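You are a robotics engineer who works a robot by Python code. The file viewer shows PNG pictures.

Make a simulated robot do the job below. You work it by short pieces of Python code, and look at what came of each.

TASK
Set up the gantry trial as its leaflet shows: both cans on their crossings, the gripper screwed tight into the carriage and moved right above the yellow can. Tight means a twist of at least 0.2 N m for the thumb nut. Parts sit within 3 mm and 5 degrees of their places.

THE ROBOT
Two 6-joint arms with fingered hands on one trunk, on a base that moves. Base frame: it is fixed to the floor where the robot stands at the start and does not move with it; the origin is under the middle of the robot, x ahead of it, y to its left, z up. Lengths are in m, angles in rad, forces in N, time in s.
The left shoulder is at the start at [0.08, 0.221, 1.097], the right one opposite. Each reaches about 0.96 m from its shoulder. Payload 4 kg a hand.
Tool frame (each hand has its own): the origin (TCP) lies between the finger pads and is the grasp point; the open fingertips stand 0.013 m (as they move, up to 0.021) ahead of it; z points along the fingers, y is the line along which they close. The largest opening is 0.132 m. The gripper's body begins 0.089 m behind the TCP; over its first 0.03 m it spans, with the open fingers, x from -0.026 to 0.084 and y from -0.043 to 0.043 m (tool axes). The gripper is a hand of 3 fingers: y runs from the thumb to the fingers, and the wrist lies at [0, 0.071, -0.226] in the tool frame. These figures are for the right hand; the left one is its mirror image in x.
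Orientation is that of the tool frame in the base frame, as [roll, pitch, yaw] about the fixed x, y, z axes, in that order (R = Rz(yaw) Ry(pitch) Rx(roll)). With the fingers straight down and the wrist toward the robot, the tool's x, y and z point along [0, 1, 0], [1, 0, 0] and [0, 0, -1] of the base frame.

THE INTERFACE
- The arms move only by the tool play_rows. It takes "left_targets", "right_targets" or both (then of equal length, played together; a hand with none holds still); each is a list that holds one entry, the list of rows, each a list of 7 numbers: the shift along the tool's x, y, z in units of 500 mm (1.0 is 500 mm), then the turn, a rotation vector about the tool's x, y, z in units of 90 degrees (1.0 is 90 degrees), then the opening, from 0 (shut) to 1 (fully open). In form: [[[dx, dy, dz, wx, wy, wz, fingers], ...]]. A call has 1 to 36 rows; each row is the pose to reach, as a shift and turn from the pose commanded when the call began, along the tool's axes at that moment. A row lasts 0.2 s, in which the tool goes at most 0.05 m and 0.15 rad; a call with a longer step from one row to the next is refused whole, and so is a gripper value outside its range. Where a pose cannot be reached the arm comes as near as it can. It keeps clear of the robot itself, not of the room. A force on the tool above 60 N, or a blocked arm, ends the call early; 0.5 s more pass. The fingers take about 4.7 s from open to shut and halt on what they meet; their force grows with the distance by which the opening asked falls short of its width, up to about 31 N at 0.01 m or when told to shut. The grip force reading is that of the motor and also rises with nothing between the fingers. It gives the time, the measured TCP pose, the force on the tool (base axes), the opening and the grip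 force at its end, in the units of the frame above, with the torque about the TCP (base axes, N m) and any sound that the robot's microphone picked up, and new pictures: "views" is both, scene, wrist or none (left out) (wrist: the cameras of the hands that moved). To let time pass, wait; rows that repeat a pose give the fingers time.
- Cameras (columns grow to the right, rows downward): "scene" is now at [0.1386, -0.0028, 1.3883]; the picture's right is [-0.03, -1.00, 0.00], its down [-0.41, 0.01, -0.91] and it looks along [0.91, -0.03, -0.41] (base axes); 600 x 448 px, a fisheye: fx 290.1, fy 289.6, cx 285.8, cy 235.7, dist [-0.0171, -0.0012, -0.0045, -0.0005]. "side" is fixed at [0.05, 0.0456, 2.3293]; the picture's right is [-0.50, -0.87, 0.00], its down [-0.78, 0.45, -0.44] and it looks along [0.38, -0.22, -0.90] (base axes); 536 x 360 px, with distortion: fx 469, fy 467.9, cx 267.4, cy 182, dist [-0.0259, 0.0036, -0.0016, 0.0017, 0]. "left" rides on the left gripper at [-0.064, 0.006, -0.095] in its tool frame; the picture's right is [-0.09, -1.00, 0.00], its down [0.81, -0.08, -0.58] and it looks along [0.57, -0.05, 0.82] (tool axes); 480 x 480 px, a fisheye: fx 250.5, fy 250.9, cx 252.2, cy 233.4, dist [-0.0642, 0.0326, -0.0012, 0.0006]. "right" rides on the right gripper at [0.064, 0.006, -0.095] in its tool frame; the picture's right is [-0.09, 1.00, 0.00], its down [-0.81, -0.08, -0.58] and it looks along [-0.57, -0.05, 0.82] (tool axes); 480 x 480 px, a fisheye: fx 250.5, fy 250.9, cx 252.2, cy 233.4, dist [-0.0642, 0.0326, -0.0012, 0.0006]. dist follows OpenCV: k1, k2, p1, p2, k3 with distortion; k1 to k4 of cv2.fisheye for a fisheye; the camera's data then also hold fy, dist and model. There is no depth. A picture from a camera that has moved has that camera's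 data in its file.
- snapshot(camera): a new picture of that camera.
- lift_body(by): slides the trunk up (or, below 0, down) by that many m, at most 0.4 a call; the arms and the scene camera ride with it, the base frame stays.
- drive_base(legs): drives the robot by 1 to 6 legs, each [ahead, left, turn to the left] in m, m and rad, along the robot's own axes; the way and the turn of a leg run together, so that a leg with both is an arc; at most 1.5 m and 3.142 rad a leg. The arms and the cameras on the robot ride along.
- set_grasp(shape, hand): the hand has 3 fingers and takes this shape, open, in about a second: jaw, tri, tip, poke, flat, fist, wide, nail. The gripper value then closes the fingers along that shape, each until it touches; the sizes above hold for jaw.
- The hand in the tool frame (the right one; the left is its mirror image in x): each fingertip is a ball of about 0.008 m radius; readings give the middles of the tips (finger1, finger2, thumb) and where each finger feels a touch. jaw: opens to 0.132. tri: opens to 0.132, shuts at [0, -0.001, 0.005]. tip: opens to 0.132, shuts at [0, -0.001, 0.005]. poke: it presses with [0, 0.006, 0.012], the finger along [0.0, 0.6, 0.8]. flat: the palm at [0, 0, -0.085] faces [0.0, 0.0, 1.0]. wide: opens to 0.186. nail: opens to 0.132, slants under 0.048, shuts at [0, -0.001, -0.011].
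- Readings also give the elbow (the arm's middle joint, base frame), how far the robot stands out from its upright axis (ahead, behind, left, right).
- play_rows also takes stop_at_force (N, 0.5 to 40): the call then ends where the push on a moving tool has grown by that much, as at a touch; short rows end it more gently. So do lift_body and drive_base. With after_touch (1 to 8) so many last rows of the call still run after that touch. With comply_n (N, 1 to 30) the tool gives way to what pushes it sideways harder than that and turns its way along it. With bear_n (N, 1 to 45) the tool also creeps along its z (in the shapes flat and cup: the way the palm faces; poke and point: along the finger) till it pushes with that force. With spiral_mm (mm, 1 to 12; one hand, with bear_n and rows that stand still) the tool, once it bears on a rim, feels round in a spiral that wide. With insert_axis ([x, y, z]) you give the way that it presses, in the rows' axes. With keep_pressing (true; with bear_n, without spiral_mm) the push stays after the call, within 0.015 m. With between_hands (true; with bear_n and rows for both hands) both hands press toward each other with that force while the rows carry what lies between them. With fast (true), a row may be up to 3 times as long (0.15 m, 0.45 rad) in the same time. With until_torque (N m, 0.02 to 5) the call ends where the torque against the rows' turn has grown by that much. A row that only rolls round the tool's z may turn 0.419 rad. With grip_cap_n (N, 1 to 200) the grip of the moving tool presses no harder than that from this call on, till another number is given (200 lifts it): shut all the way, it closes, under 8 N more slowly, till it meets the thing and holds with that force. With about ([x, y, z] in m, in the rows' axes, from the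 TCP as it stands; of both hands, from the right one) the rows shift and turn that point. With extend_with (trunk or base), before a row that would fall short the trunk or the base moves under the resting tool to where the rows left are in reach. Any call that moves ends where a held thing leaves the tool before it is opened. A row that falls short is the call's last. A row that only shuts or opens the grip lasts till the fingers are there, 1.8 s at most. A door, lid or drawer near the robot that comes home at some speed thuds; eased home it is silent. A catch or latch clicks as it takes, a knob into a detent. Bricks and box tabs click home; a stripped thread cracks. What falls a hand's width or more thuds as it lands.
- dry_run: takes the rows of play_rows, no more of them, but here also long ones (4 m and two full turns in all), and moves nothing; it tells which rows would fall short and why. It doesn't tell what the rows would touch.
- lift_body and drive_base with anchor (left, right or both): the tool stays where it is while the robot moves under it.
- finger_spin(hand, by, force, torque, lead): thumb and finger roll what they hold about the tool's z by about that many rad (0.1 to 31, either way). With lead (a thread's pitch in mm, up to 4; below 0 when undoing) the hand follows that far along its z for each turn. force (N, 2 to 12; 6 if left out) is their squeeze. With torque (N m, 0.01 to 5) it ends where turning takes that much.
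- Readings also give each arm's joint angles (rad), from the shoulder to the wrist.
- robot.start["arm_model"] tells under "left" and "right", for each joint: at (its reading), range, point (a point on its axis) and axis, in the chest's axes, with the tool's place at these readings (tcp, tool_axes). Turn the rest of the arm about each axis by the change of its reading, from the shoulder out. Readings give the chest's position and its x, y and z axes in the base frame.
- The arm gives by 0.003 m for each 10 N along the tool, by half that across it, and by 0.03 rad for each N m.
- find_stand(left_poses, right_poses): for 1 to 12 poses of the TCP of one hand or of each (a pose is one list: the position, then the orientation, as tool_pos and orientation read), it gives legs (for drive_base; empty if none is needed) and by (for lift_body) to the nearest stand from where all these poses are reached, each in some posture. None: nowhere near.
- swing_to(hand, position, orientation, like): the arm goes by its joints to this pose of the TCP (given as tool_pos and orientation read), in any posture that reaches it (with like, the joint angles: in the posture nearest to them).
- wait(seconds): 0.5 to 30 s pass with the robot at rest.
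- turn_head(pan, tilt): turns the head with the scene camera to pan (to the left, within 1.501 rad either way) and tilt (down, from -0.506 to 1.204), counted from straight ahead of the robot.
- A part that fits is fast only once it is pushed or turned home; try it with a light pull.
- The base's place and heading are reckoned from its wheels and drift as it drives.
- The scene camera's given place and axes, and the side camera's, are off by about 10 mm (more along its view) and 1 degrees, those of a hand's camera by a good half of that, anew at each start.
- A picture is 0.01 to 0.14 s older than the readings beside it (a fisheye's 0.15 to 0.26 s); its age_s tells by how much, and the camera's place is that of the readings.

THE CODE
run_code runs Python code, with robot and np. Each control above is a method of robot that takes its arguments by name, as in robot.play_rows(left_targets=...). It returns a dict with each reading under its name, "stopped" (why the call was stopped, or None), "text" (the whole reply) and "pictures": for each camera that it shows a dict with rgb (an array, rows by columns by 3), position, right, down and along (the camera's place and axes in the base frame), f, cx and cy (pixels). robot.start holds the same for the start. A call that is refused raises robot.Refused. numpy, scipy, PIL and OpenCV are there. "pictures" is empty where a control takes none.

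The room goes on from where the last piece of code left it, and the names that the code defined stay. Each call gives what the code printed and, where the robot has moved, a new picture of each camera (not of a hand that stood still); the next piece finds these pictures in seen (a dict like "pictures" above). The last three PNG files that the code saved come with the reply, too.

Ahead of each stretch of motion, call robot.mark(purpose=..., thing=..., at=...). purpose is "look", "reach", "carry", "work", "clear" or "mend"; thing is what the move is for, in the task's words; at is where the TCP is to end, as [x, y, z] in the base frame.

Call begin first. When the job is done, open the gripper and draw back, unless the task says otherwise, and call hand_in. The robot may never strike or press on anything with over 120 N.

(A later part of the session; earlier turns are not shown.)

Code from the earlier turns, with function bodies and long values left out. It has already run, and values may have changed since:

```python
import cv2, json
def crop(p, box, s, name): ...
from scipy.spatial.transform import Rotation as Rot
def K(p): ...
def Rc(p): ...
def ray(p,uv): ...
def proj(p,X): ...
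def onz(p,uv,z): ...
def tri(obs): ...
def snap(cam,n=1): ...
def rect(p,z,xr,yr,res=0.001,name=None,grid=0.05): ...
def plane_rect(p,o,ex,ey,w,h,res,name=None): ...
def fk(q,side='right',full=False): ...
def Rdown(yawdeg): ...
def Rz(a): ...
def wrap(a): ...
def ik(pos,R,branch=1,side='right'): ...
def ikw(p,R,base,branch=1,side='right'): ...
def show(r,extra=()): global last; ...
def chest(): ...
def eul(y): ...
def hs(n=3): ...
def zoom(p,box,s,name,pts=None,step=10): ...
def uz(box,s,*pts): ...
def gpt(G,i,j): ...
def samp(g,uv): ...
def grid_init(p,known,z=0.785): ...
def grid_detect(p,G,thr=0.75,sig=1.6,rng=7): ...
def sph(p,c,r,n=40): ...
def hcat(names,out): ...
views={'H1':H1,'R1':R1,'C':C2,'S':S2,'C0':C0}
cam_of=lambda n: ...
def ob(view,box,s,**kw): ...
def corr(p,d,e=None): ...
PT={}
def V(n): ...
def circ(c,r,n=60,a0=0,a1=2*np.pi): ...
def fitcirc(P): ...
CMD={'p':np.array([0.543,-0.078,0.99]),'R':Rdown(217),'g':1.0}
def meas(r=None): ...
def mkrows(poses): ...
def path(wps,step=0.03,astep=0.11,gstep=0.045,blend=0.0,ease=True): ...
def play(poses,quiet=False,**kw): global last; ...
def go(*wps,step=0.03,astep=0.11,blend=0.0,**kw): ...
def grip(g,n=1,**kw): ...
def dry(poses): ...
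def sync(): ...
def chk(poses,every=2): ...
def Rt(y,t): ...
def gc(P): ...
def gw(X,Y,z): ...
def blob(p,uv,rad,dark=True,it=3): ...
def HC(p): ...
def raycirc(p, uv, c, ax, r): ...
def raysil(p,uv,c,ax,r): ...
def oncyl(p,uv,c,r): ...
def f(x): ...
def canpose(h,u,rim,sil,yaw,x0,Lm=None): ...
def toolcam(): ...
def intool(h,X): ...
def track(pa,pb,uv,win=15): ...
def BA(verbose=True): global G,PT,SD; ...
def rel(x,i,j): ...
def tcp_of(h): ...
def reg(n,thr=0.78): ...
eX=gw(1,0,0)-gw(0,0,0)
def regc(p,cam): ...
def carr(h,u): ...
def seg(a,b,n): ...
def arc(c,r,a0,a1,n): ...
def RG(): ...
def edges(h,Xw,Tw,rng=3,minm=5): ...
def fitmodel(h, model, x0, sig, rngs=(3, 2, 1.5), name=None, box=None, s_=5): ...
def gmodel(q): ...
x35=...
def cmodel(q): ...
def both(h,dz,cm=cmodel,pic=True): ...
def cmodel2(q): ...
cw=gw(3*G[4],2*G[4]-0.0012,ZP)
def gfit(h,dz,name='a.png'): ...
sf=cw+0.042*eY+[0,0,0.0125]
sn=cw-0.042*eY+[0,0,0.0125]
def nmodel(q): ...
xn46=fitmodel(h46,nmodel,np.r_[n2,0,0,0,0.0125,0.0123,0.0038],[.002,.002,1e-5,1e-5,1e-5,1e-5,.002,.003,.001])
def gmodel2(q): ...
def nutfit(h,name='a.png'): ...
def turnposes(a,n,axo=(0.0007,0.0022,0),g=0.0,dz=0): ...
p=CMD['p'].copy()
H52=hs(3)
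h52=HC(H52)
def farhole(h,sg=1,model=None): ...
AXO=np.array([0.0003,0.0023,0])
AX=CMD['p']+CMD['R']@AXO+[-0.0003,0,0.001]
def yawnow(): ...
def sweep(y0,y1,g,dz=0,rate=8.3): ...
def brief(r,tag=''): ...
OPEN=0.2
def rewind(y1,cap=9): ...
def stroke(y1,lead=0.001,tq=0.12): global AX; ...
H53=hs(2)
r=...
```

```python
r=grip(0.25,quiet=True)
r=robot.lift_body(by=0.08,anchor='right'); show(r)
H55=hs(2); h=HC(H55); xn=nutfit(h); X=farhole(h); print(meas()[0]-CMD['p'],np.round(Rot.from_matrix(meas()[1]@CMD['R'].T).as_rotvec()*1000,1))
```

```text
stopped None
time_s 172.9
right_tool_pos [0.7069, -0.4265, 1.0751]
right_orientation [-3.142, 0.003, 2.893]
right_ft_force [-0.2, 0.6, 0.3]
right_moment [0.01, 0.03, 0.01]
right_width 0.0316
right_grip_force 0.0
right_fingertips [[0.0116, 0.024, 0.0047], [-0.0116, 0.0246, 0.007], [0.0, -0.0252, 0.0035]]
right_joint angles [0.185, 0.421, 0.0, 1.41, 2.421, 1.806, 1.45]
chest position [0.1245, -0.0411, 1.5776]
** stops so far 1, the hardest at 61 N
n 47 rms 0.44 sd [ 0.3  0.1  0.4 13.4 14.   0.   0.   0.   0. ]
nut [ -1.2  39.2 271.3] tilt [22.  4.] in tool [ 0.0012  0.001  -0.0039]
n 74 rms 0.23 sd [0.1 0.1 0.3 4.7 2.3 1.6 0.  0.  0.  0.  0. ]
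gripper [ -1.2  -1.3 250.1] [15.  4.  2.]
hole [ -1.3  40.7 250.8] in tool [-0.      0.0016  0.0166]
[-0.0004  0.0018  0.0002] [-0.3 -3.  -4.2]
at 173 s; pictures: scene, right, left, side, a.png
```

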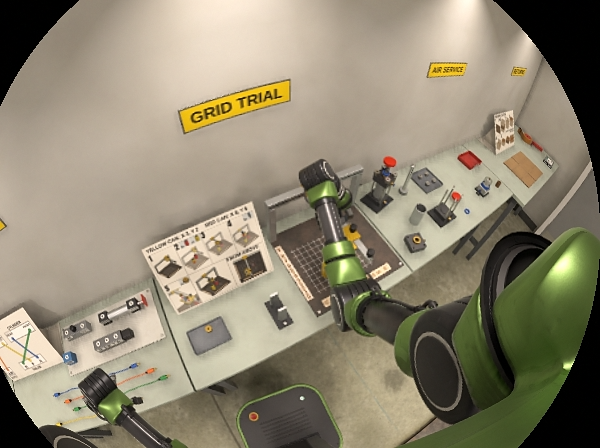

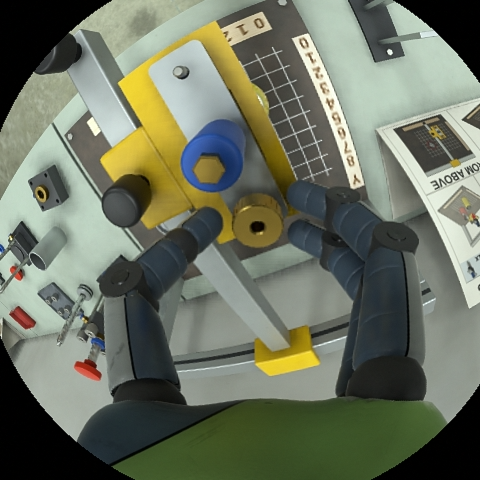

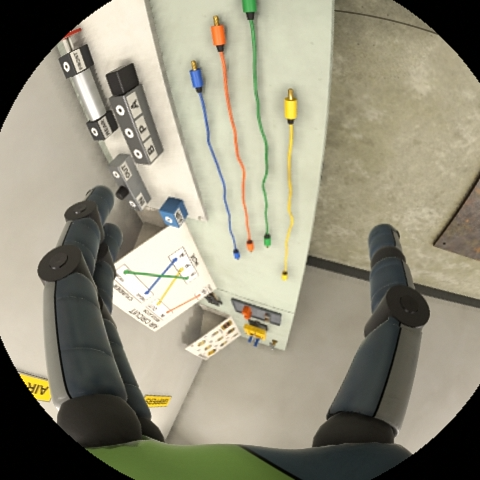

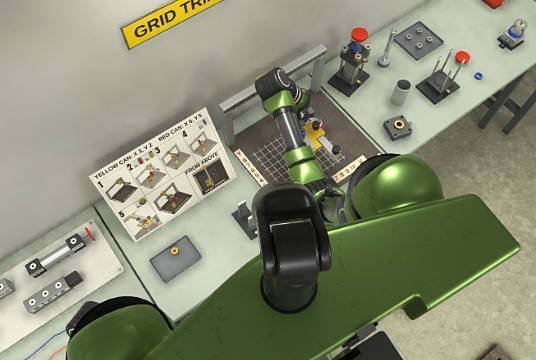

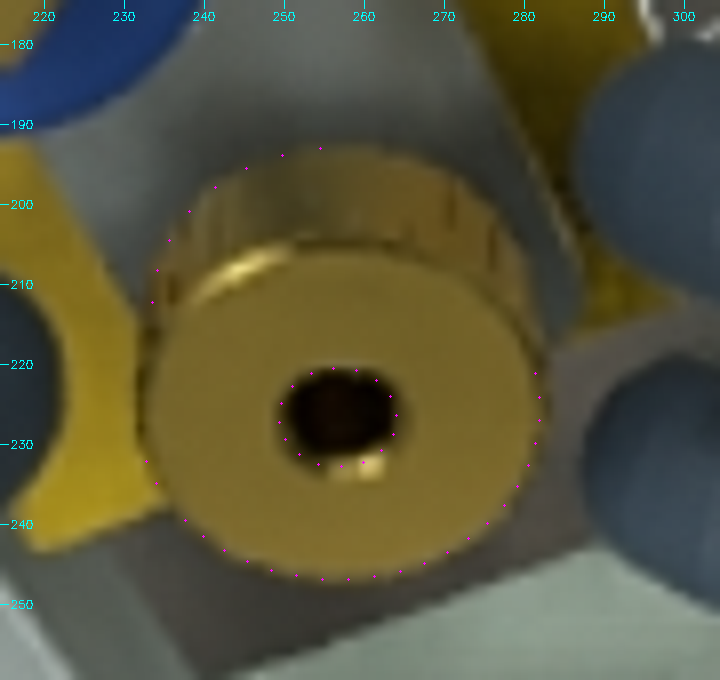

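```python
AX=AX+[0,-0.0012,0]
def rewind(y1,cap=9):
    ps=([(CMD['p'],CMD['R'],OPEN)] if CMD['g']<OPEN else [])+sweep(yawnow(),y1,OPEN); ps+=[(ps[-1][0],ps[-1][1],0.0)]
    return play(ps,quiet=True,grip_cap_n=cap)
def stroke(y1,lead=0.001,tq=0.12,cap=9):
    global AX
    y0=yawnow(); dz=-lead*(y0-y1)/360; dz=max(dz,ZMIN-AX[2])
    r=play(sweep(y0,y1,0.0,dz),quiet=True,until_torque=tq,grip_cap_n=cap)
    if not r['stopped']: AX=AX+[0,0,dz]
    return r
ZMIN=AX[2]-0.0018
def run(n,ya,yb,**kw):
    for i in range(n):
        r=rewind(ya); brief(r,'back')
        if r['stopped'] or r['right_width']<0.012 or np.abs(r['right_ft_force']).max()>7: return False
        r=stroke(yb,**kw); brief(r,' fwd')
        if r['stopped'] or r['right_width']<0.012 or np.abs(r['right_ft_force']).max()>7: return False
    return True
ok=run(6,212,151)
H56=hs(2); h=HC(H56); xn=nutfit(h); X=farhole(h)
```

```text
back t 175.5 z 1.0749 F [0.3, 0.7, 0.2] Mz 0.0 w 0.0166 gf 9.2 touchz [0.0044, 0.0051, 0.0036]  
 fwd t 178.4 z 1.0752 F [-0.2, 0.2, -0.1] Mz 0.02 w 0.0174 gf 8.8 touchz [0.0054, 0.0051, 0.0027]  
back t 182.4 z 1.0754 F [-0.8, 1.2, -0.3] Mz 0.0 w 0.0169 gf 9.3 touchz [0.0048, 0.0044, 0.0042]  
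 fwd t 184.5 z 1.0760 F [0.5, 2.7, -0.2] Mz 0.04 w 0.0167 gf 8.8 touchz [0.0051, 0.0052, 0.0045]  
back t 188.5 z 1.0737 F [-0.4, 0.7, 0.6] Mz 0.0 w 0.0192 gf 8.7 touchz [0.0058, 0.0051, 0.0034]  
 fwd t 190.7 z 1.0758 F [-1.5, 3.2, 0.5] Mz 0.04 w 0.018 gf 9.1 touchz [0.0044, 0.0051, 0.0033]  
back t 194.8 z 1.0771 F [-1.2, 2.0, 0.4] Mz -0.03 w 0.0181 gf 8.9 touchz [0.0044, 0.0046, 0.0028]  
 fwd t 197.0 z 1.0753 F [-0.7, 3.1, -0.6] Mz 0.05 w 0.0181 gf 8.4 touchz [0.0052, 0.0049, 0.0028]  
back t 201.0 z 1.0748 F [-0.5, 0.2, -0.1] Mz 0.02 w 0.0161 gf 8.9 touchz [0.0049, 0.0045, 0.0038]  
 fwd t 203.2 z 1.0740 F [-0.6, 4.0, 0.3] Mz 0.04 w 0.0162 gf 8.9 touchz [0.0048, 0.0049, 0.0041]  
back t 207.1 z 1.0752 F [-0.6, -0.9, 0.0] Mz -0.02 w 0.0174 gf 9.5 touchz [0.0049, 0.005, 0.0037]  
 fwd t 209.3 z 1.0741 F [-0.7, 2.5, -0.2] Mz 0.07 w 0.0173 gf 9.0 touchz [0.0053, 0.0051, 0.0041]  
n 46 rms 0.44 sd [ 0.3  0.2  0.5 13.8 14.1  0.   0.   0.   0. ]
nut [ -0.5  40.4 269. ] tilt [32.  7.] in tool [ 0.0015  0.0028 -0.0039]
n 67 rms 0.34 sd [0.1 0.1 0.3 4.3 2.8 2.  0.  0.  0.  0.  0. ]
gripper [ -1.3  -0.2 249.6] [19.  2. -9.]
hole [ -0.9  41.8 250.3] in tool [0.0006 0.004  0.0147]
at 209 s; pictures: scene, right, side, a.png
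```

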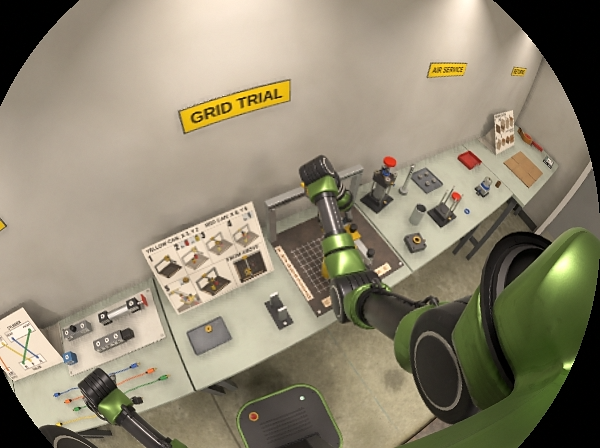

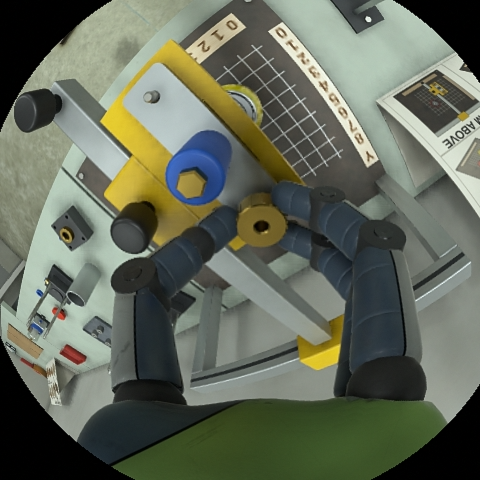

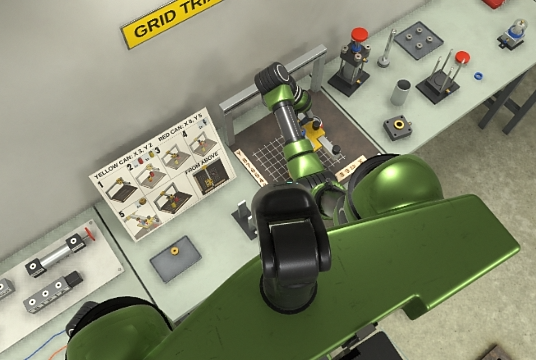

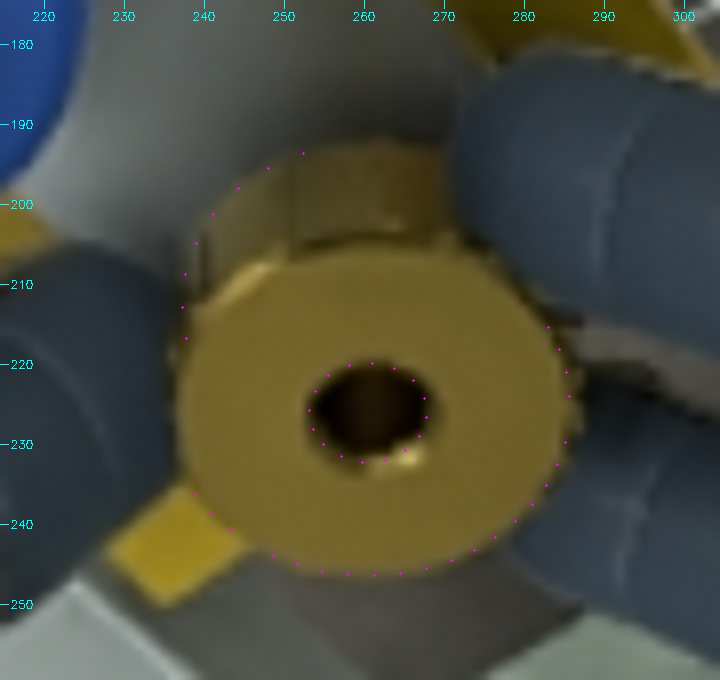

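```python
ZMIN=AX[2]-0.0002; AXO=np.array([0.0,0.0018,0])
ok=run(12,212,151)
H57=hs(2); h=HC(H57)
def nutfit(h,name='a.png',z0=-0.0015):
    pt,Rw=tcp_of(h)
    xn=fitmodel(h,nmodel,np.r_[pt+Rw@np.array([0.001,0.002,z0]),0,0,0,xn46[6:]],[.002,.002,.002,.01,.01,1e-5,1e-5,1e-5,1e-5],rngs=(4,3,2,1.5),name=name,box=(215,175,305,260),s_=8)
    print('nut',rel(xn[:3],3,2),'tilt',np.round(xn[3:5]*1000),'in tool',intool(h,xn[:3])); return xn
xn=nutfit(h); X=farhole(h)
```

```text
back t 213.4 z 1.0739 F [-0.3, -0.9, 0.1] Mz 0.0 w 0.0172 gf 9.0 touchz [0.0049, 0.0055, 0.0044]  
 fwd t 215.6 z 1.0746 F [-1.6, 2.5, -0.3] Mz 0.04 w 0.0168 gf 8.4 touchz [0.0049, 0.0049, 0.004]  
back t 219.4 z 1.0741 F [-0.4, 0.7, 0.1] Mz 0.02 w 0.0181 gf 9.6 touchz [0.0047, 0.0046, 0.0028]  
 fwd t 221.6 z 1.0745 F [-1.7, 2.6, -0.7] Mz 0.06 w 0.0181 gf 8.8 touchz [0.0047, 0.005, 0.0029]  
back t 225.4 z 1.0736 F [-0.5, 0.3, -0.5] Mz -0.01 w 0.0179 gf 6.8 touchz [0.0047, 0.0053, 0.0044]  
 fwd t 227.7 z 1.0731 F [-0.5, 1.9, -0.3] Mz 0.04 w 0.0176 gf 9.3 touchz [0.0053, 0.0047, 0.0039]  
back t 231.7 z 1.0737 F [-0.3, 1.2, 0.6] Mz -0.01 w 0.0185 gf 6.5 touchz [0.0046, 0.0043, 0.0029]  
 fwd t 234.0 z 1.0740 F [0.1, 0.6, 0.6] Mz 0.06 w 0.0185 gf 6.4 touchz [0.0048, 0.0042, 0.0026]  
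back t 237.8 z 1.0744 F [-0.5, 0.9, 0.3] Mz 0.0 w 0.0166 gf 6.7 touchz [0.0051, 0.0056, 0.0043]  
 fwd t 240.0 z 1.0749 F [0.9, 1.9, -0.1] Mz 0.02 w 0.0175 gf 8.8 touchz [0.0051, 0.0052, 0.0031]  
back t 244.3 z 1.0743 F [0.1, 0.6, -0.1] Mz 0.01 w 0.0182 gf 7.6 touchz [0.0053, 0.0051, 0.0023]  
 fwd t 246.6 z 1.0751 F [-0.3, 2.6, -2.3] Mz 0.05 w 0.0177 gf 8.6 touchz [0.0052, 0.0044, 0.0026]  
back t 250.5 z 1.0737 F [0.2, 0.4, 0.3] Mz 0.02 w 0.0173 gf 8.7 touchz [0.0049, 0.0054, 0.0031]  
 fwd t 252.7 z 1.0744 F [-1.3, 0.8, 0.1] Mz 0.03 w 0.0175 gf 8.8 touchz [0.0047, 0.0048, 0.0029]  
back t 256.9 z 1.0743 F [-0.2, 1.5, -0.4] Mz 0.02 w 0.0178 gf 8.8 touchz [0.0042, 0.0045, 0.0032]  
 fwd t 259.1 z 1.0740 F [-0.8, 3.7, 0.0] Mz 0.04 w 0.0176 gf 8.8 touchz [0.0054, 0.0054, 0.0036]  
back t 263.0 z 1.0739 F [1.0, -0.8, -0.1] Mz 0.0 w 0.0184 gf 5.9 touchz [0.0048, 0.005, 0.0039]  
 fwd t 265.3 z 1.0746 F [0.2, 1.6, 0.2] Mz 0.04 w 0.0169 gf 8.9 touchz [0.0054, 0.0049, 0.0046]  
back t 269.3 z 1.0741 F [-0.6, 1.3, -0.7] Mz 0.02 w 0.0163 gf 9.1 touchz [0.0056, 0.0047, 0.0046]  
 fwd t 271.5 z 1.0728 F [-1.3, 2.9, -0.1] Mz 0.05 w 0.0165 gf 9.3 touchz [0.0049, 0.0044, 0.0041]  
back t 275.8 z 1.0752 F [-0.1, -0.8, 0.2] Mz 0.04 w 0.0165 gf 7.1 touchz [0.0051, 0.0051, 0.0048]  
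 fwd t 278.0 z 1.0739 F [-1.3, 2.1, 0.0] Mz 0.05 w 0.0161 gf 8.9 touchz [0.0054, 0.0049, 0.0042]  
back t 281.9 z 1.0733 F [0.7, 0.0, 0.0] Mz 0.05 w 0.0147 gf 8.8 touchz [0.0052, 0.0054, 0.0034]  
 fwd t 284.2 z 1.0735 F [-1.5, 2.7, -0.4] Mz 0.03 w 0.014 gf 9.1 touchz [0.0065, 0.0055, 0.0042]  
n 47 rms 0.53 sd [ 0.3  0.2  0.4 13.9 10.8  0.   0.   0.   0. ]
nut [  0.4  40.8 267.6] tilt [35.  6.] in tool [ 0.0018  0.0024 -0.0031]
n 70 rms 0.36 sd [0.1 0.1 0.3 4.4 3.  1.9 0.  0.  0.  0.  0. ]
gripper [ -0.    0.4 249.5] [17.  4. -4.]
hole [  0.2  42.4 250.2] in tool [0.0006 0.0035 0.0143]
at 284 s; pictures: scene, right, side, a.png
```

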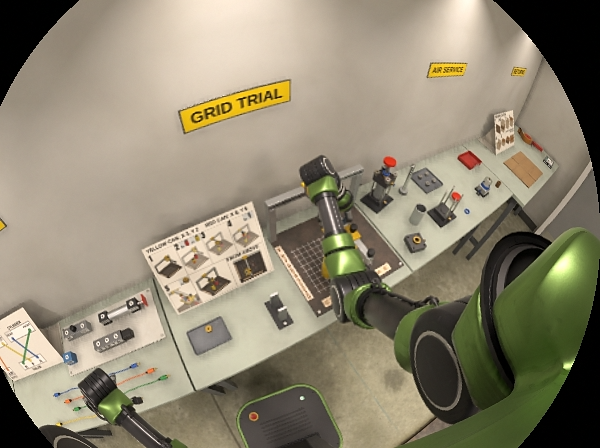

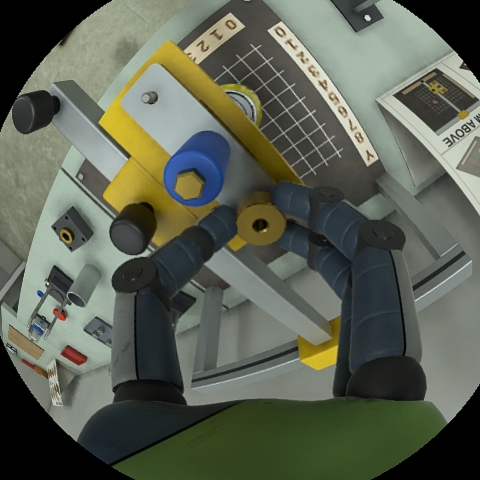

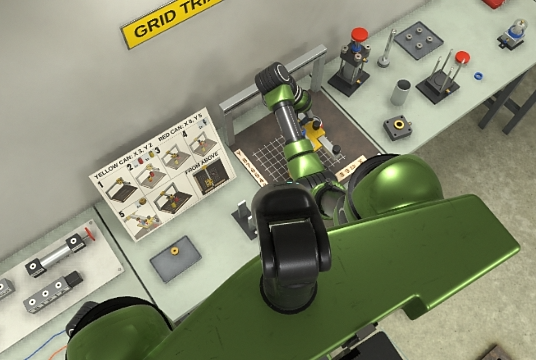

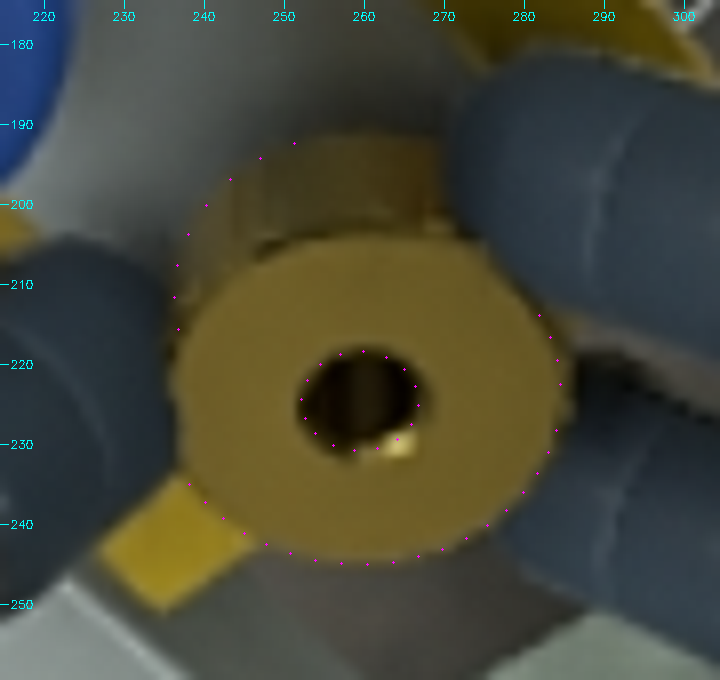

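```python
ok=run(12,212,151)
H58=hs(2); h=HC(H58); xn=nutfit(h); X=farhole(h)
```

```text
back t 287.9 z 1.0730 F [0.5, 0.6, 0.4] Mz 0.0 w 0.0179 gf 8.8 touchz [0.0039, 0.0051, 0.0025]  
 fwd t 290.1 z 1.0736 F [-0.9, 2.5, 0.6] Mz 0.07 w 0.0179 gf 8.7 touchz [0.0043, 0.0047, 0.0029]  
back t 294.4 z 1.0729 F [0.6, 1.5, -0.4] Mz 0.01 w 0.0196 gf 7.8 touchz [0.0053, 0.0048, 0.0033]  
 fwd t 296.6 z 1.0738 F [0.4, 3.2, 0.0] Mz 0.03 w 0.0183 gf 8.4 touchz [0.0052, 0.0052, 0.0027]  
back t 300.4 z 1.0751 F [0.0, 0.5, 0.3] Mz 0.02 w 0.0167 gf 6.3 touchz [0.0052, 0.0047, 0.0035]  
 fwd t 302.6 z 1.0751 F [-0.2, 2.3, -0.5] Mz 0.02 w 0.0172 gf 9.0 touchz [0.0043, 0.0045, 0.0043]  
back t 306.4 z 1.0753 F [0.4, 0.8, 0.7] Mz 0.04 w 0.0171 gf 6.4 touchz [0.0044, 0.0058, 0.0039]  
 fwd t 308.8 z 1.0753 F [-0.8, 4.1, -0.9] Mz 0.05 w 0.0171 gf 8.9 touchz [0.0053, 0.0048, 0.0034]  
back t 313.2 z 1.0745 F [-0.2, -0.1, -0.1] Mz 0.03 w 0.0186 gf 8.9 touchz [0.0051, 0.0048, 0.0027]  
 fwd t 315.3 z 1.0732 F [0.0, 3.1, -0.9] Mz 0.04 w 0.0188 gf 8.9 touchz [0.0052, 0.0047, 0.0023]  
back t 319.8 z 1.0736 F [0.9, -0.8, 0.3] Mz 0.05 w 0.015 gf 6.0 touchz [0.005, 0.006, 0.0038]  
 fwd t 322.2 z 1.0740 F [-1.7, 0.1, 0.3] Mz 0.1 w 0.0154 gf 8.9 touchz [0.0043, 0.0057, 0.0042] stopped in row 8 (right hand): the torque grew by the amount asked; the commanded pose is now the measured one 
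n 47 rms 0.37 sd [ 0.3  0.1  0.4 12.6  9.8  0.   0.   0.   0. ]
nut [  1.4  39.8 267.4] tilt [22.  6.] in tool [-0.0005  0.0023 -0.0022]
n 41 rms 0.63 sd [0.1 0.1 0.4 4.1 5.2 3.6 0.  0.  0.  0.  0. ]
gripper [  1.   -1.1 247. ] [ 1. -7.  4.]
hole [  0.8  40.9 247.1] in tool [-0.001   0.0032  0.0181]
at 322 s; pictures: scene, right, side, a.png
```

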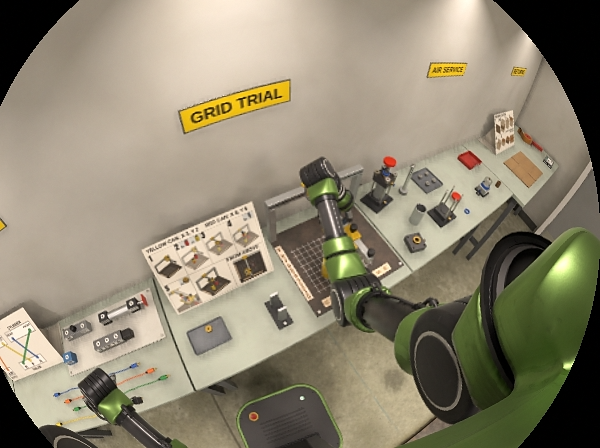

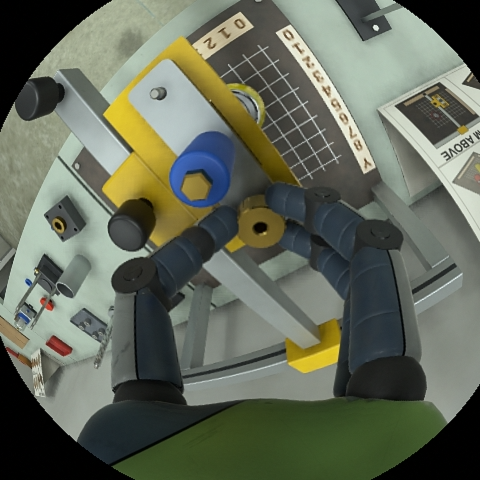

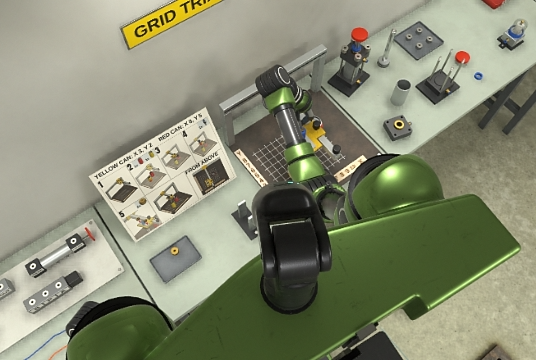

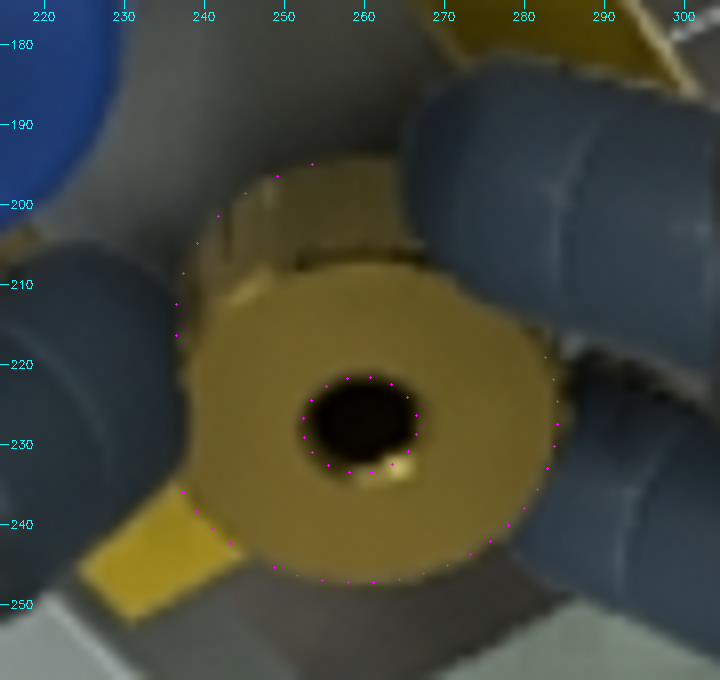

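```python
print(yawnow(),CMD['p'],AX)
ps=[(CMD['p'],CMD['R'],OPEN)]+sweep(yawnow(),203,OPEN)
r=play(ps)
H59=hs(3); h=HC(H59); xn=nutfit(h); X=farhole(h)
```

```text
156.8758443068194 [ 0.7048 -0.4295  1.074 ] [ 0.7076 -0.4272  1.0737]
stopped None
time_s 324.8
right_tool_pos [0.7086, -0.43, 1.0728]
right_orientation [-3.138, 0.0, -2.741]
right_ft_force [0.1, 0.5, 0.2]
right_moment [-0.02, 0.0, -0.01]
right_width 0.0241
right_grip_force 0.1
right_fingertips [[0.0119, 0.0209, 0.0062], [-0.0121, 0.0224, 0.0064], [0.0004, -0.0216, 0.0045]]
right_joint angles [0.213, 0.307, 0.0, 1.571, 2.583, 1.447, 0.904]
chest position [0.1238, -0.0407, 1.578]
** right joints allow a turn about the tool's z of [1.047, -0.349]
** stops so far 1, the hardest at 61 N
meas-cmd mm [ 0.3 -1.1 -0.9] mrad [-3.3 -1.4 -0.8]
n 46 rms 0.47 sd [ 0.2  0.1  0.4 11.1 12.7  0.   0.   0.   0. ]
nut [  2.5  40.4 266.6] tilt [ 10. -10.] in tool [ 0.0019  0.0015 -0.0021]
n 25 rms 0.52 sd [0.1 0.1 0.4 4.1 6.9 3.4 0.  0.  0.  0.  0. ]
gripper [ -1.1  -0.7 247.2] [-2. 20.  2.]
hole [ -1.2  41.3 247.2] in tool [-0.0001  0.0048  0.0173]
at 325 s; pictures: scene, right, side, a.png
```

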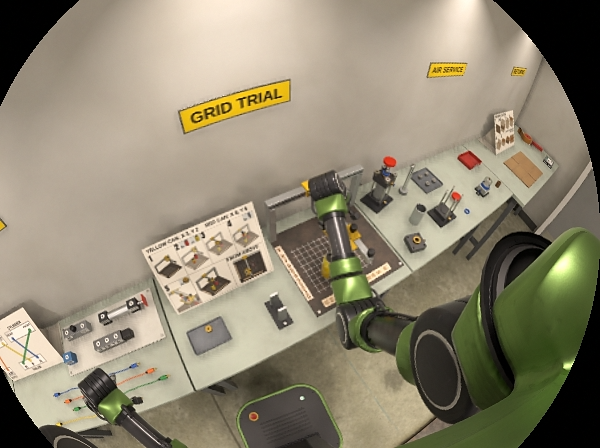

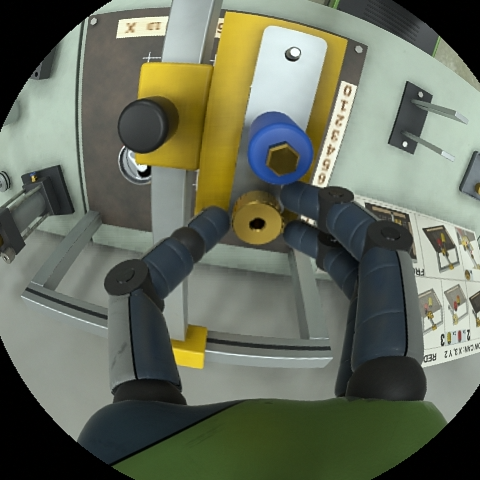

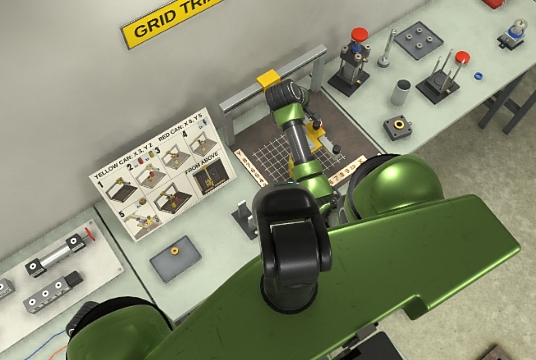

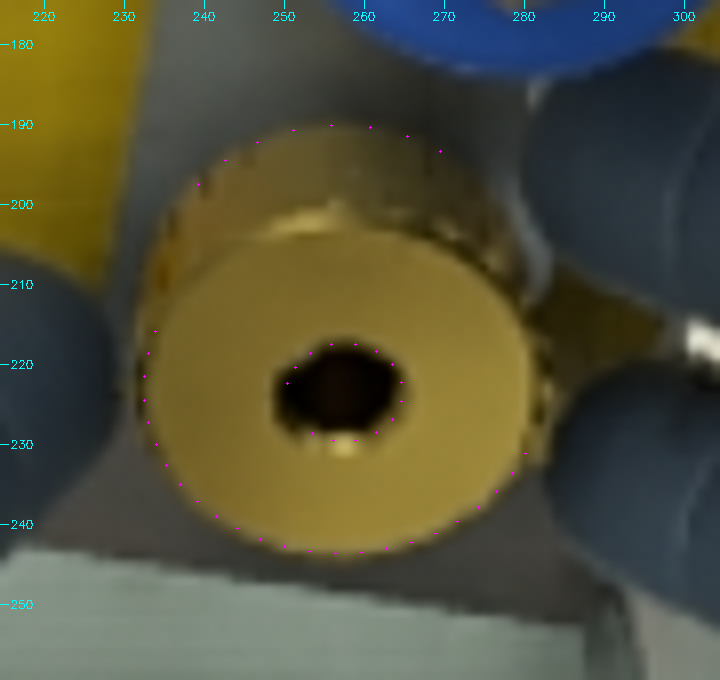

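```python
def farhole(h,sg=1,model=None,name=None):
    global cw
    best=None
    import io,contextlib
    for dx in (0,-0.002,0.002):
        with contextlib.redirect_stdout(io.StringIO()) as o:
            xg=fitmodel(h,model or gmodel2,np.r_[cw+dx*eX+[0,0,0.0062],x35[3:]],[.003,.003,.002,.004,.004,.03]+[1e-5]*5,rngs=(5,3,2,1.5))
        n=int(o.getvalue().split()[1])
        if best is None or n>best[0]: best=(n,xg)
    n,xg=best; print('gripper n',n,rel(xg[:3],3,2),np.round(xg[3:6]*1000))
    X=xg[:3]+RG()@cv2.Rodrigues(xg[3:6])[0]@np.array([0,sg*0.042,0]); print('hole',rel(X,3,2),'in tool',intool(h,X)); return X
X=farhole(h)
r=grip(0,3,grip_cap_n=28); 
r=play(sweep(203,158,0.0,0,rate=2.5),until_torque=0.33,grip_cap_n=28); print(yawnow())
H60=hs(3); h=HC(H60); xn=nutfit(h); X=farhole(h)
```

```text
gripper n 75 [  3.4  -0.4 249. ] [ 5. -6.  7.]
hole [  3.1  41.6 249.2] in tool [0.0008 0.0006 0.0153]
stopped None
time_s 326.2
right_tool_pos [0.709, -0.43, 1.0717]
right_orientation [-3.14, 0.002, -2.741]
right_ft_force [2.0, -1.5, -0.3]
right_moment [0.04, 0.01, 0.0]
right_width 0.016
right_grip_force 28.8
right_fingertips [[0.0128, 0.0152, 0.0047], [-0.012, 0.0144, 0.0043], [-0.0002, -0.0163, 0.0034]]
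right_joint angles [0.215, 0.307, 0.0, 1.571, 2.585, 1.445, 0.904]
chest position [0.1253, -0.0404, 1.5776]
** left_mean force [-0.08, 0.11, -0.12]
** right_mean force [1.01, -0.62, 0.15]
** right_touch [[0.0078, 0.0108, 0.0055], [-0.0079, 0.0116, 0.0054], [0.0008, -0.0104, 0.0029]]
** right joints allow a turn about the tool's z of [1.047, -0.349]
** stops so far 1, the hardest at 61 N
meas-cmd mm [ 0.7 -1.1 -2. ] mrad [-0.7 -2.5 -0.8]
stopped None
time_s 333.9
right_tool_pos [0.7062, -0.4295, 1.0722]
right_orientation [3.14, 0.0, 2.769]
right_ft_force [-2.8, 0.6, 0.4]
right_moment [0.04, -0.01, 0.31]
right_width 0.0159
right_grip_force 28.2
right_fingertips [[0.012, 0.0121, 0.0036], [-0.0118, 0.0169, 0.0053], [0.0006, -0.0144, 0.0028]]
right_joint angles [0.194, 0.447, 0.0, 1.36, 2.423, 1.864, 1.555]
chest position [0.1246, -0.0406, 1.578]
** right_touch [[0.0062, 0.0087, 0.0033], [-0.0096, 0.0128, 0.0051], [0.0003, -0.0103, 0.0028]]
** right joints allow a turn about the tool's z of [0.175, -1.222]
** stops so far 1, the hardest at 61 N
meas-cmd mm [-0.7 -0.6 -1.5] mrad [ 1.5 -0.6 11.4]
158.0
n 46 rms 0.49 sd [ 0.3  0.1  0.4 13.1  9.8  0.   0.   0.   0. ]
nut [  1.4  41.8 267.5] tilt [16. -4.] in tool [-0.0005  0.0023 -0.0037]
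gripper n 67 [  1.1   1.4 250.2] [18.  3. -4.]
hole [  1.2  43.4 250.9] in tool [-0.0019  0.0031  0.0129]
at 334 s; pictures: scene, right, side, a.png
```

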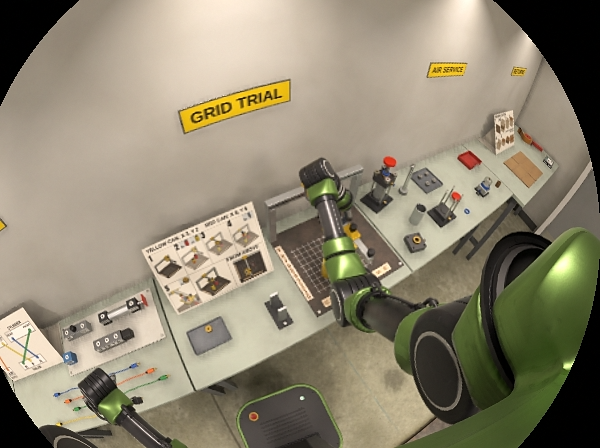

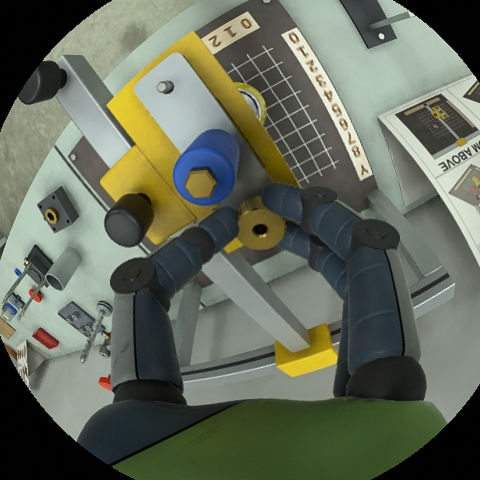

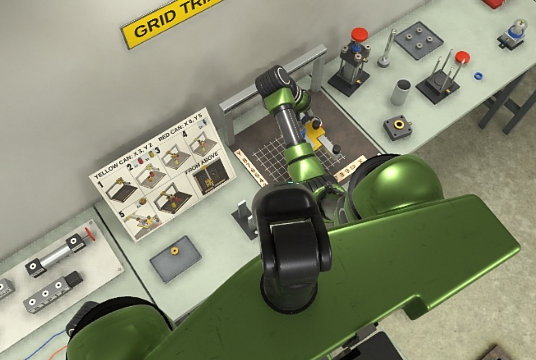

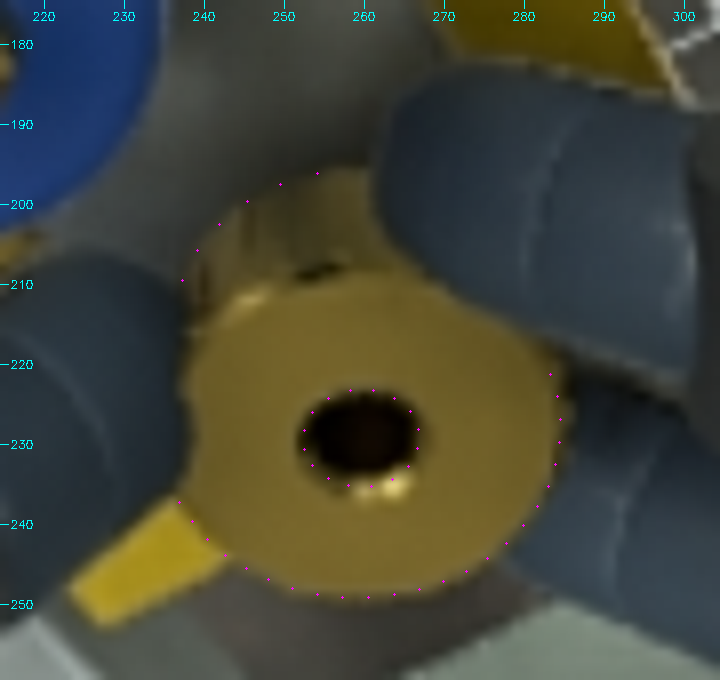

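```python
robot.mark(purpose='clear',thing='thumb nut',at=[float(v) for v in CMD['p']+[0,0,0.05]])
r=grip(0.25,quiet=True); print(r['right_moment'],r['right_ft_force'])
H61=hs(3); views['H61']=H61; h=reg('H61'); X=farhole(h); print(tcp_of(h)[0]-CMD['p'],meas()[0]-CMD['p'])
CMD['p']=CMD['p']+0.5*((tcp_of(h)[0]-CMD['p'])+(meas()[0]-CMD['p']))
n1=PT['nut1'].copy(); Rn=Rt(212,0)
pn=n1+[0,0,-0.0022]-Rn@np.array([0,0.001,0])
ps=path([(CMD['p']+[0,0.002,0.045],Rt(165,0),0.25),(gw(-0.02,0.09,1.125),Rt(185,0),0.25),((0.635,-0.11,1.05),Rt(207,0),0.26),(pn+[0,0,0.115],Rn,0.27)],0.035,0.11,blend=2)
chk(ps,3); d=robot.dry_run(right_targets=[mkrows(ps)])['text']; print(d)
print(ikw(pn,Rn,chest()[:2]+(1.49,))[1:3])
if 'every row' in d:
    robot.mark(purpose='reach',thing='thumb nut',at=[float(v) for v in pn])
    r=play(ps,quiet=True); print(r['stopped'])
    r=robot.lift_body(by=-0.088); show(r); CMD['p']=CMD['p']+[0,0,-0.088]
    H62=hs(3); h62=HC(H62)
    pts=np.vstack([proj(h62,circ(n1+[0,0,z],0.0125,30)) for z in (0,-0.013)])
    zoom(H62,(170,130,350,290),6,'a.png',pts)
```

```text
[-0.02, 0.03, -0.01] [-0.7, 0.0, -0.2]
H61 24 ev [ 0.8  0.1 -1.  -0.4 -0.3  0.8] rms 0.11
gripper n 73 [  1.7   1.  249.5] [19.  7.  4.]
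hole [  1.6  43.  250.3] in tool [0.0003 0.0028 0.0138]
[ 0.0014 -0.0013 -0.0007] [ 0.0009  0.0006 -0.0004]
[ 0.708 -0.424  1.103] [0.18 0.45 1.44 2.4  1.89 1.44] 0.000 m 0.12 j5 [ 0.4  -0.3   1.26]
[ 0.697 -0.347  1.123] [0.03 0.35 1.65 2.41 1.86 1.24] 0.000 m 0.14 j5 [ 0.37 -0.27  1.24]
[ 0.674 -0.254  1.099] [-0.17  0.26  1.72  2.41  1.84  1.26] 0.000 m 0.16 j5 [ 0.33 -0.24  1.23]
[ 0.648 -0.159  1.067] [-0.38  0.21  1.69  2.42  1.82  1.35] 0.000 m 0.19 j5 [ 0.31 -0.22  1.22]
[ 0.631 -0.068  1.024] [-0.58  0.24  1.52  2.43  1.77  1.51] 0.000 m 0.24 j5 [ 0.31 -0.19  1.22]
[0.623 0.019 0.97 ] [-0.73  0.37  1.17  2.46  1.68  1.74] 0.000 m 0.33 j5 [ 0.33 -0.15  1.24]
[0.617 0.077 0.935] [-0.81  0.53  0.81  2.47  1.56  1.91] 0.000 m 0.39 j4 [ 0.36 -0.1   1.28]
every row is in reach
right fingertips at the last pose, as now bent (base frame): [[0.593, 0.092, 0.93], [0.614, 0.104, 0.929], [0.63, 0.055, 0.931]]
(np.float64(2.0090135868529067e-10), array([1.0533, 1.5719, 0.4099, 0.3961, 0.5524, 1.0103]))
None
stopped None
time_s 342.2
right_tool_pos [0.6166, 0.0764, 0.8477]
right_orientation [-3.14, 0.002, -2.58]
right_ft_force [0.0, -0.1, 0.3]
right_moment [-0.01, 0.06, -0.01]
right_width 0.0348
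right_grip_force 0.0
right_fingertips [[0.012, 0.0251, 0.0051], [-0.0117, 0.0249, 0.0058], [-0.0002, -0.0263, 0.0039]]
right_joint angles [-0.813, 0.518, 0.0, 0.841, 2.468, 1.566, 1.902]
chest position [0.1244, -0.039, 1.4899]
** stops so far 1, the hardest at 61 N
at 342 s; pictures: scene, right, left, side, a.png
```

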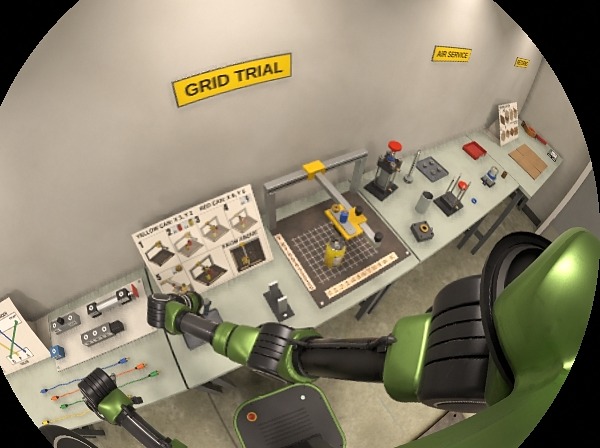

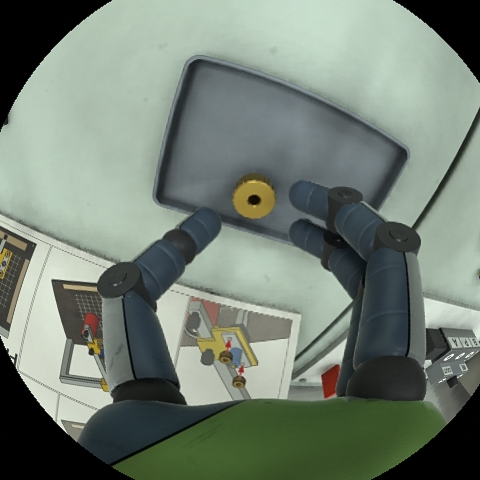

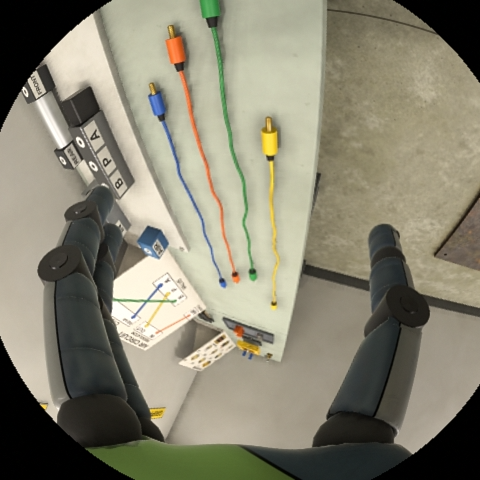

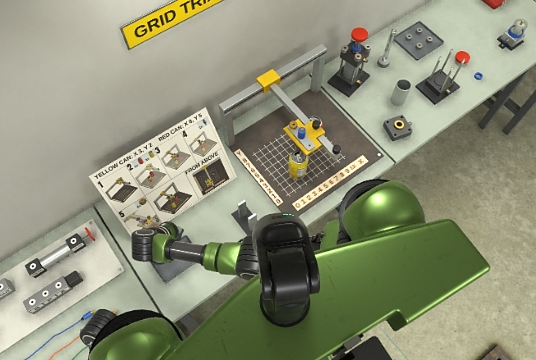

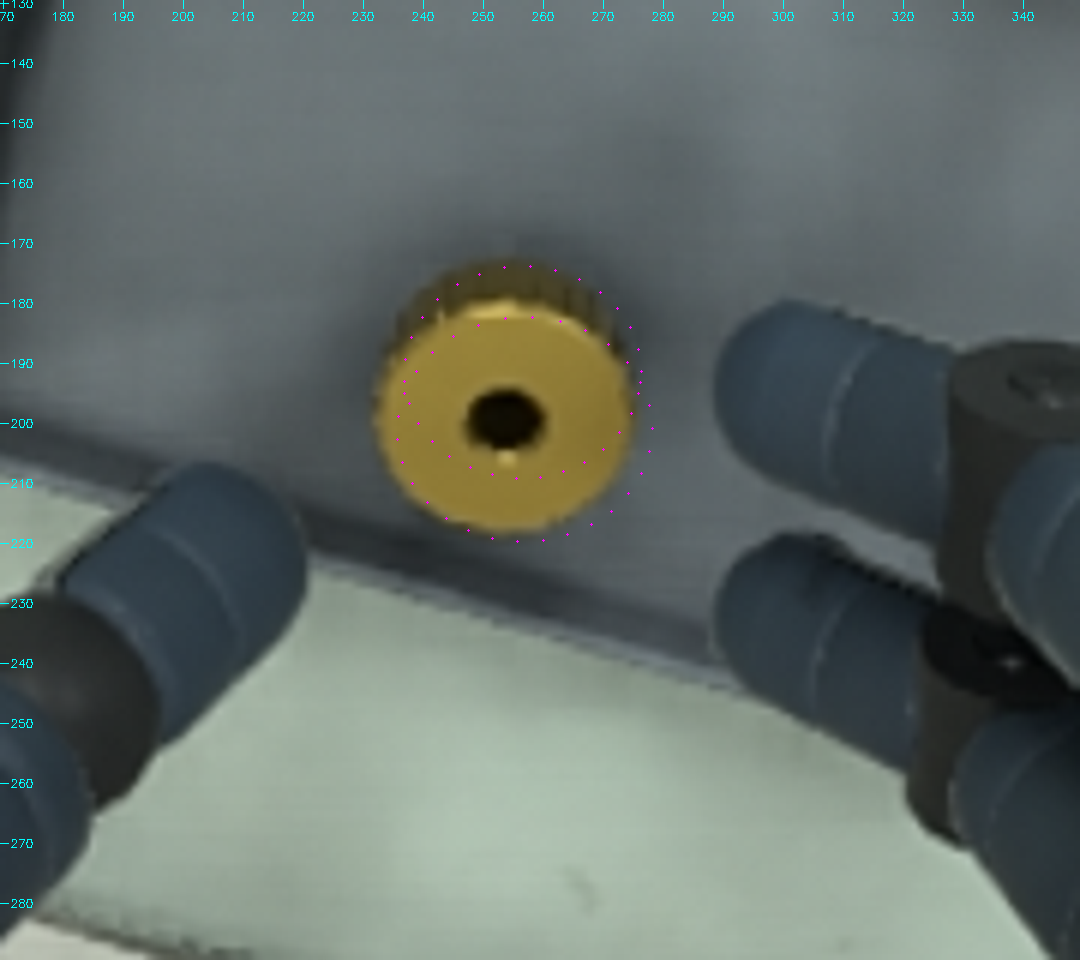

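```python
b=(170,130)
X=onz(h62,uz(b,6,(505,420)),0.8225)[0]; o=intool(h62,X); print(o,'rim in tool',intool(h62,onz(h62,uz(b,6,(320,555),(700,675),(60,480)),0.8125)))
p=CMD['p']+CMD['R']@np.array([o[0],o[1]-0.001,o[2]+0.0022])
r=go((p+[0,0,0.012],Rt(207,0),0.25),(p,Rt(205,0),0.24),step=0.005,stop_at_force=3)
H63=hs(3); h=HC(H63); xn=nutfit(h)
o=intool(h,xn[:3])
if not r['stopped'] and abs(o[0]-0.001)<0.002 and abs(o[1]-0.001)<0.002:
    r=grip(0,2,grip_cap_n=9)
```

```text
[ 0.001  -0.0003  0.0252] rim in tool [[-0.019  -0.0226  0.0353]
 [-0.0395  0.0193  0.0352]
 [-0.0064 -0.0502  0.0353]]
stopped None
time_s 344.1
right_tool_pos [0.6166, 0.0751, 0.8213]
right_orientation [-3.137, -0.003, -2.702]
right_ft_force [-0.3, -0.3, -0.1]
right_moment [-0.02, -0.06, 0.02]
right_width 0.0307
right_grip_force 0.0
right_fingertips [[0.012, 0.0238, 0.0055], [-0.0127, 0.0241, 0.0054], [0.0003, -0.0254, 0.0039]]
right_joint angles [-0.806, 0.618, 0.0, 0.579, 2.494, 1.508, 2.086]
chest position [0.1244, -0.0389, 1.4899]
** right joints allow a turn about the tool's z of [0.175, -1.571]
** stops so far 1, the hardest at 61 N
meas-cmd mm [-0.6 -0.1  1.8] mrad [-5.4  0.8  3.3]
n 48 rms 0.47 sd [ 0.2  0.1  0.4 14.   9.2  0.   0.   0.   0. ]
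nut [-509.     4.2   14.8] tilt [17. -3.] in tool [ 0.0004  0.0011 -0.0029]
stopped None
time_s 345.6
right_tool_pos [0.617, 0.0754, 0.82]
right_orientation [-3.138, 0.0, -2.703]
right_ft_force [0.9, -0.1, -0.3]
right_moment [0.0, 0.0, 0.02]
right_width 0.0153
right_grip_force 6.0
right_fingertips [[0.0123, 0.0147, 0.005], [-0.013, 0.0173, 0.0059], [-0.0003, -0.0172, 0.0036]]
right_joint angles [-0.806, 0.621, 0.0, 0.574, 2.494, 1.506, 2.087]
chest position [0.1244, -0.039, 1.4899]
** left_mean force [0.14, -0.08, 0.11]
** right_mean force [-0.23, -0.24, 0.31]
** right_touch [[0.0069, 0.011, 0.0048], [-0.0074, 0.0121, 0.0061], [-0.0003, -0.0097, 0.0042]]
** right joints allow a turn about the tool's z of [0.175, -1.571]
** stops so far 1, the hardest at 61 N
meas-cmd mm [-0.2  0.2  0.5] mrad [-3.3 -1.5  2.3]
at 346 s; pictures: scene, right, side, a.png
```

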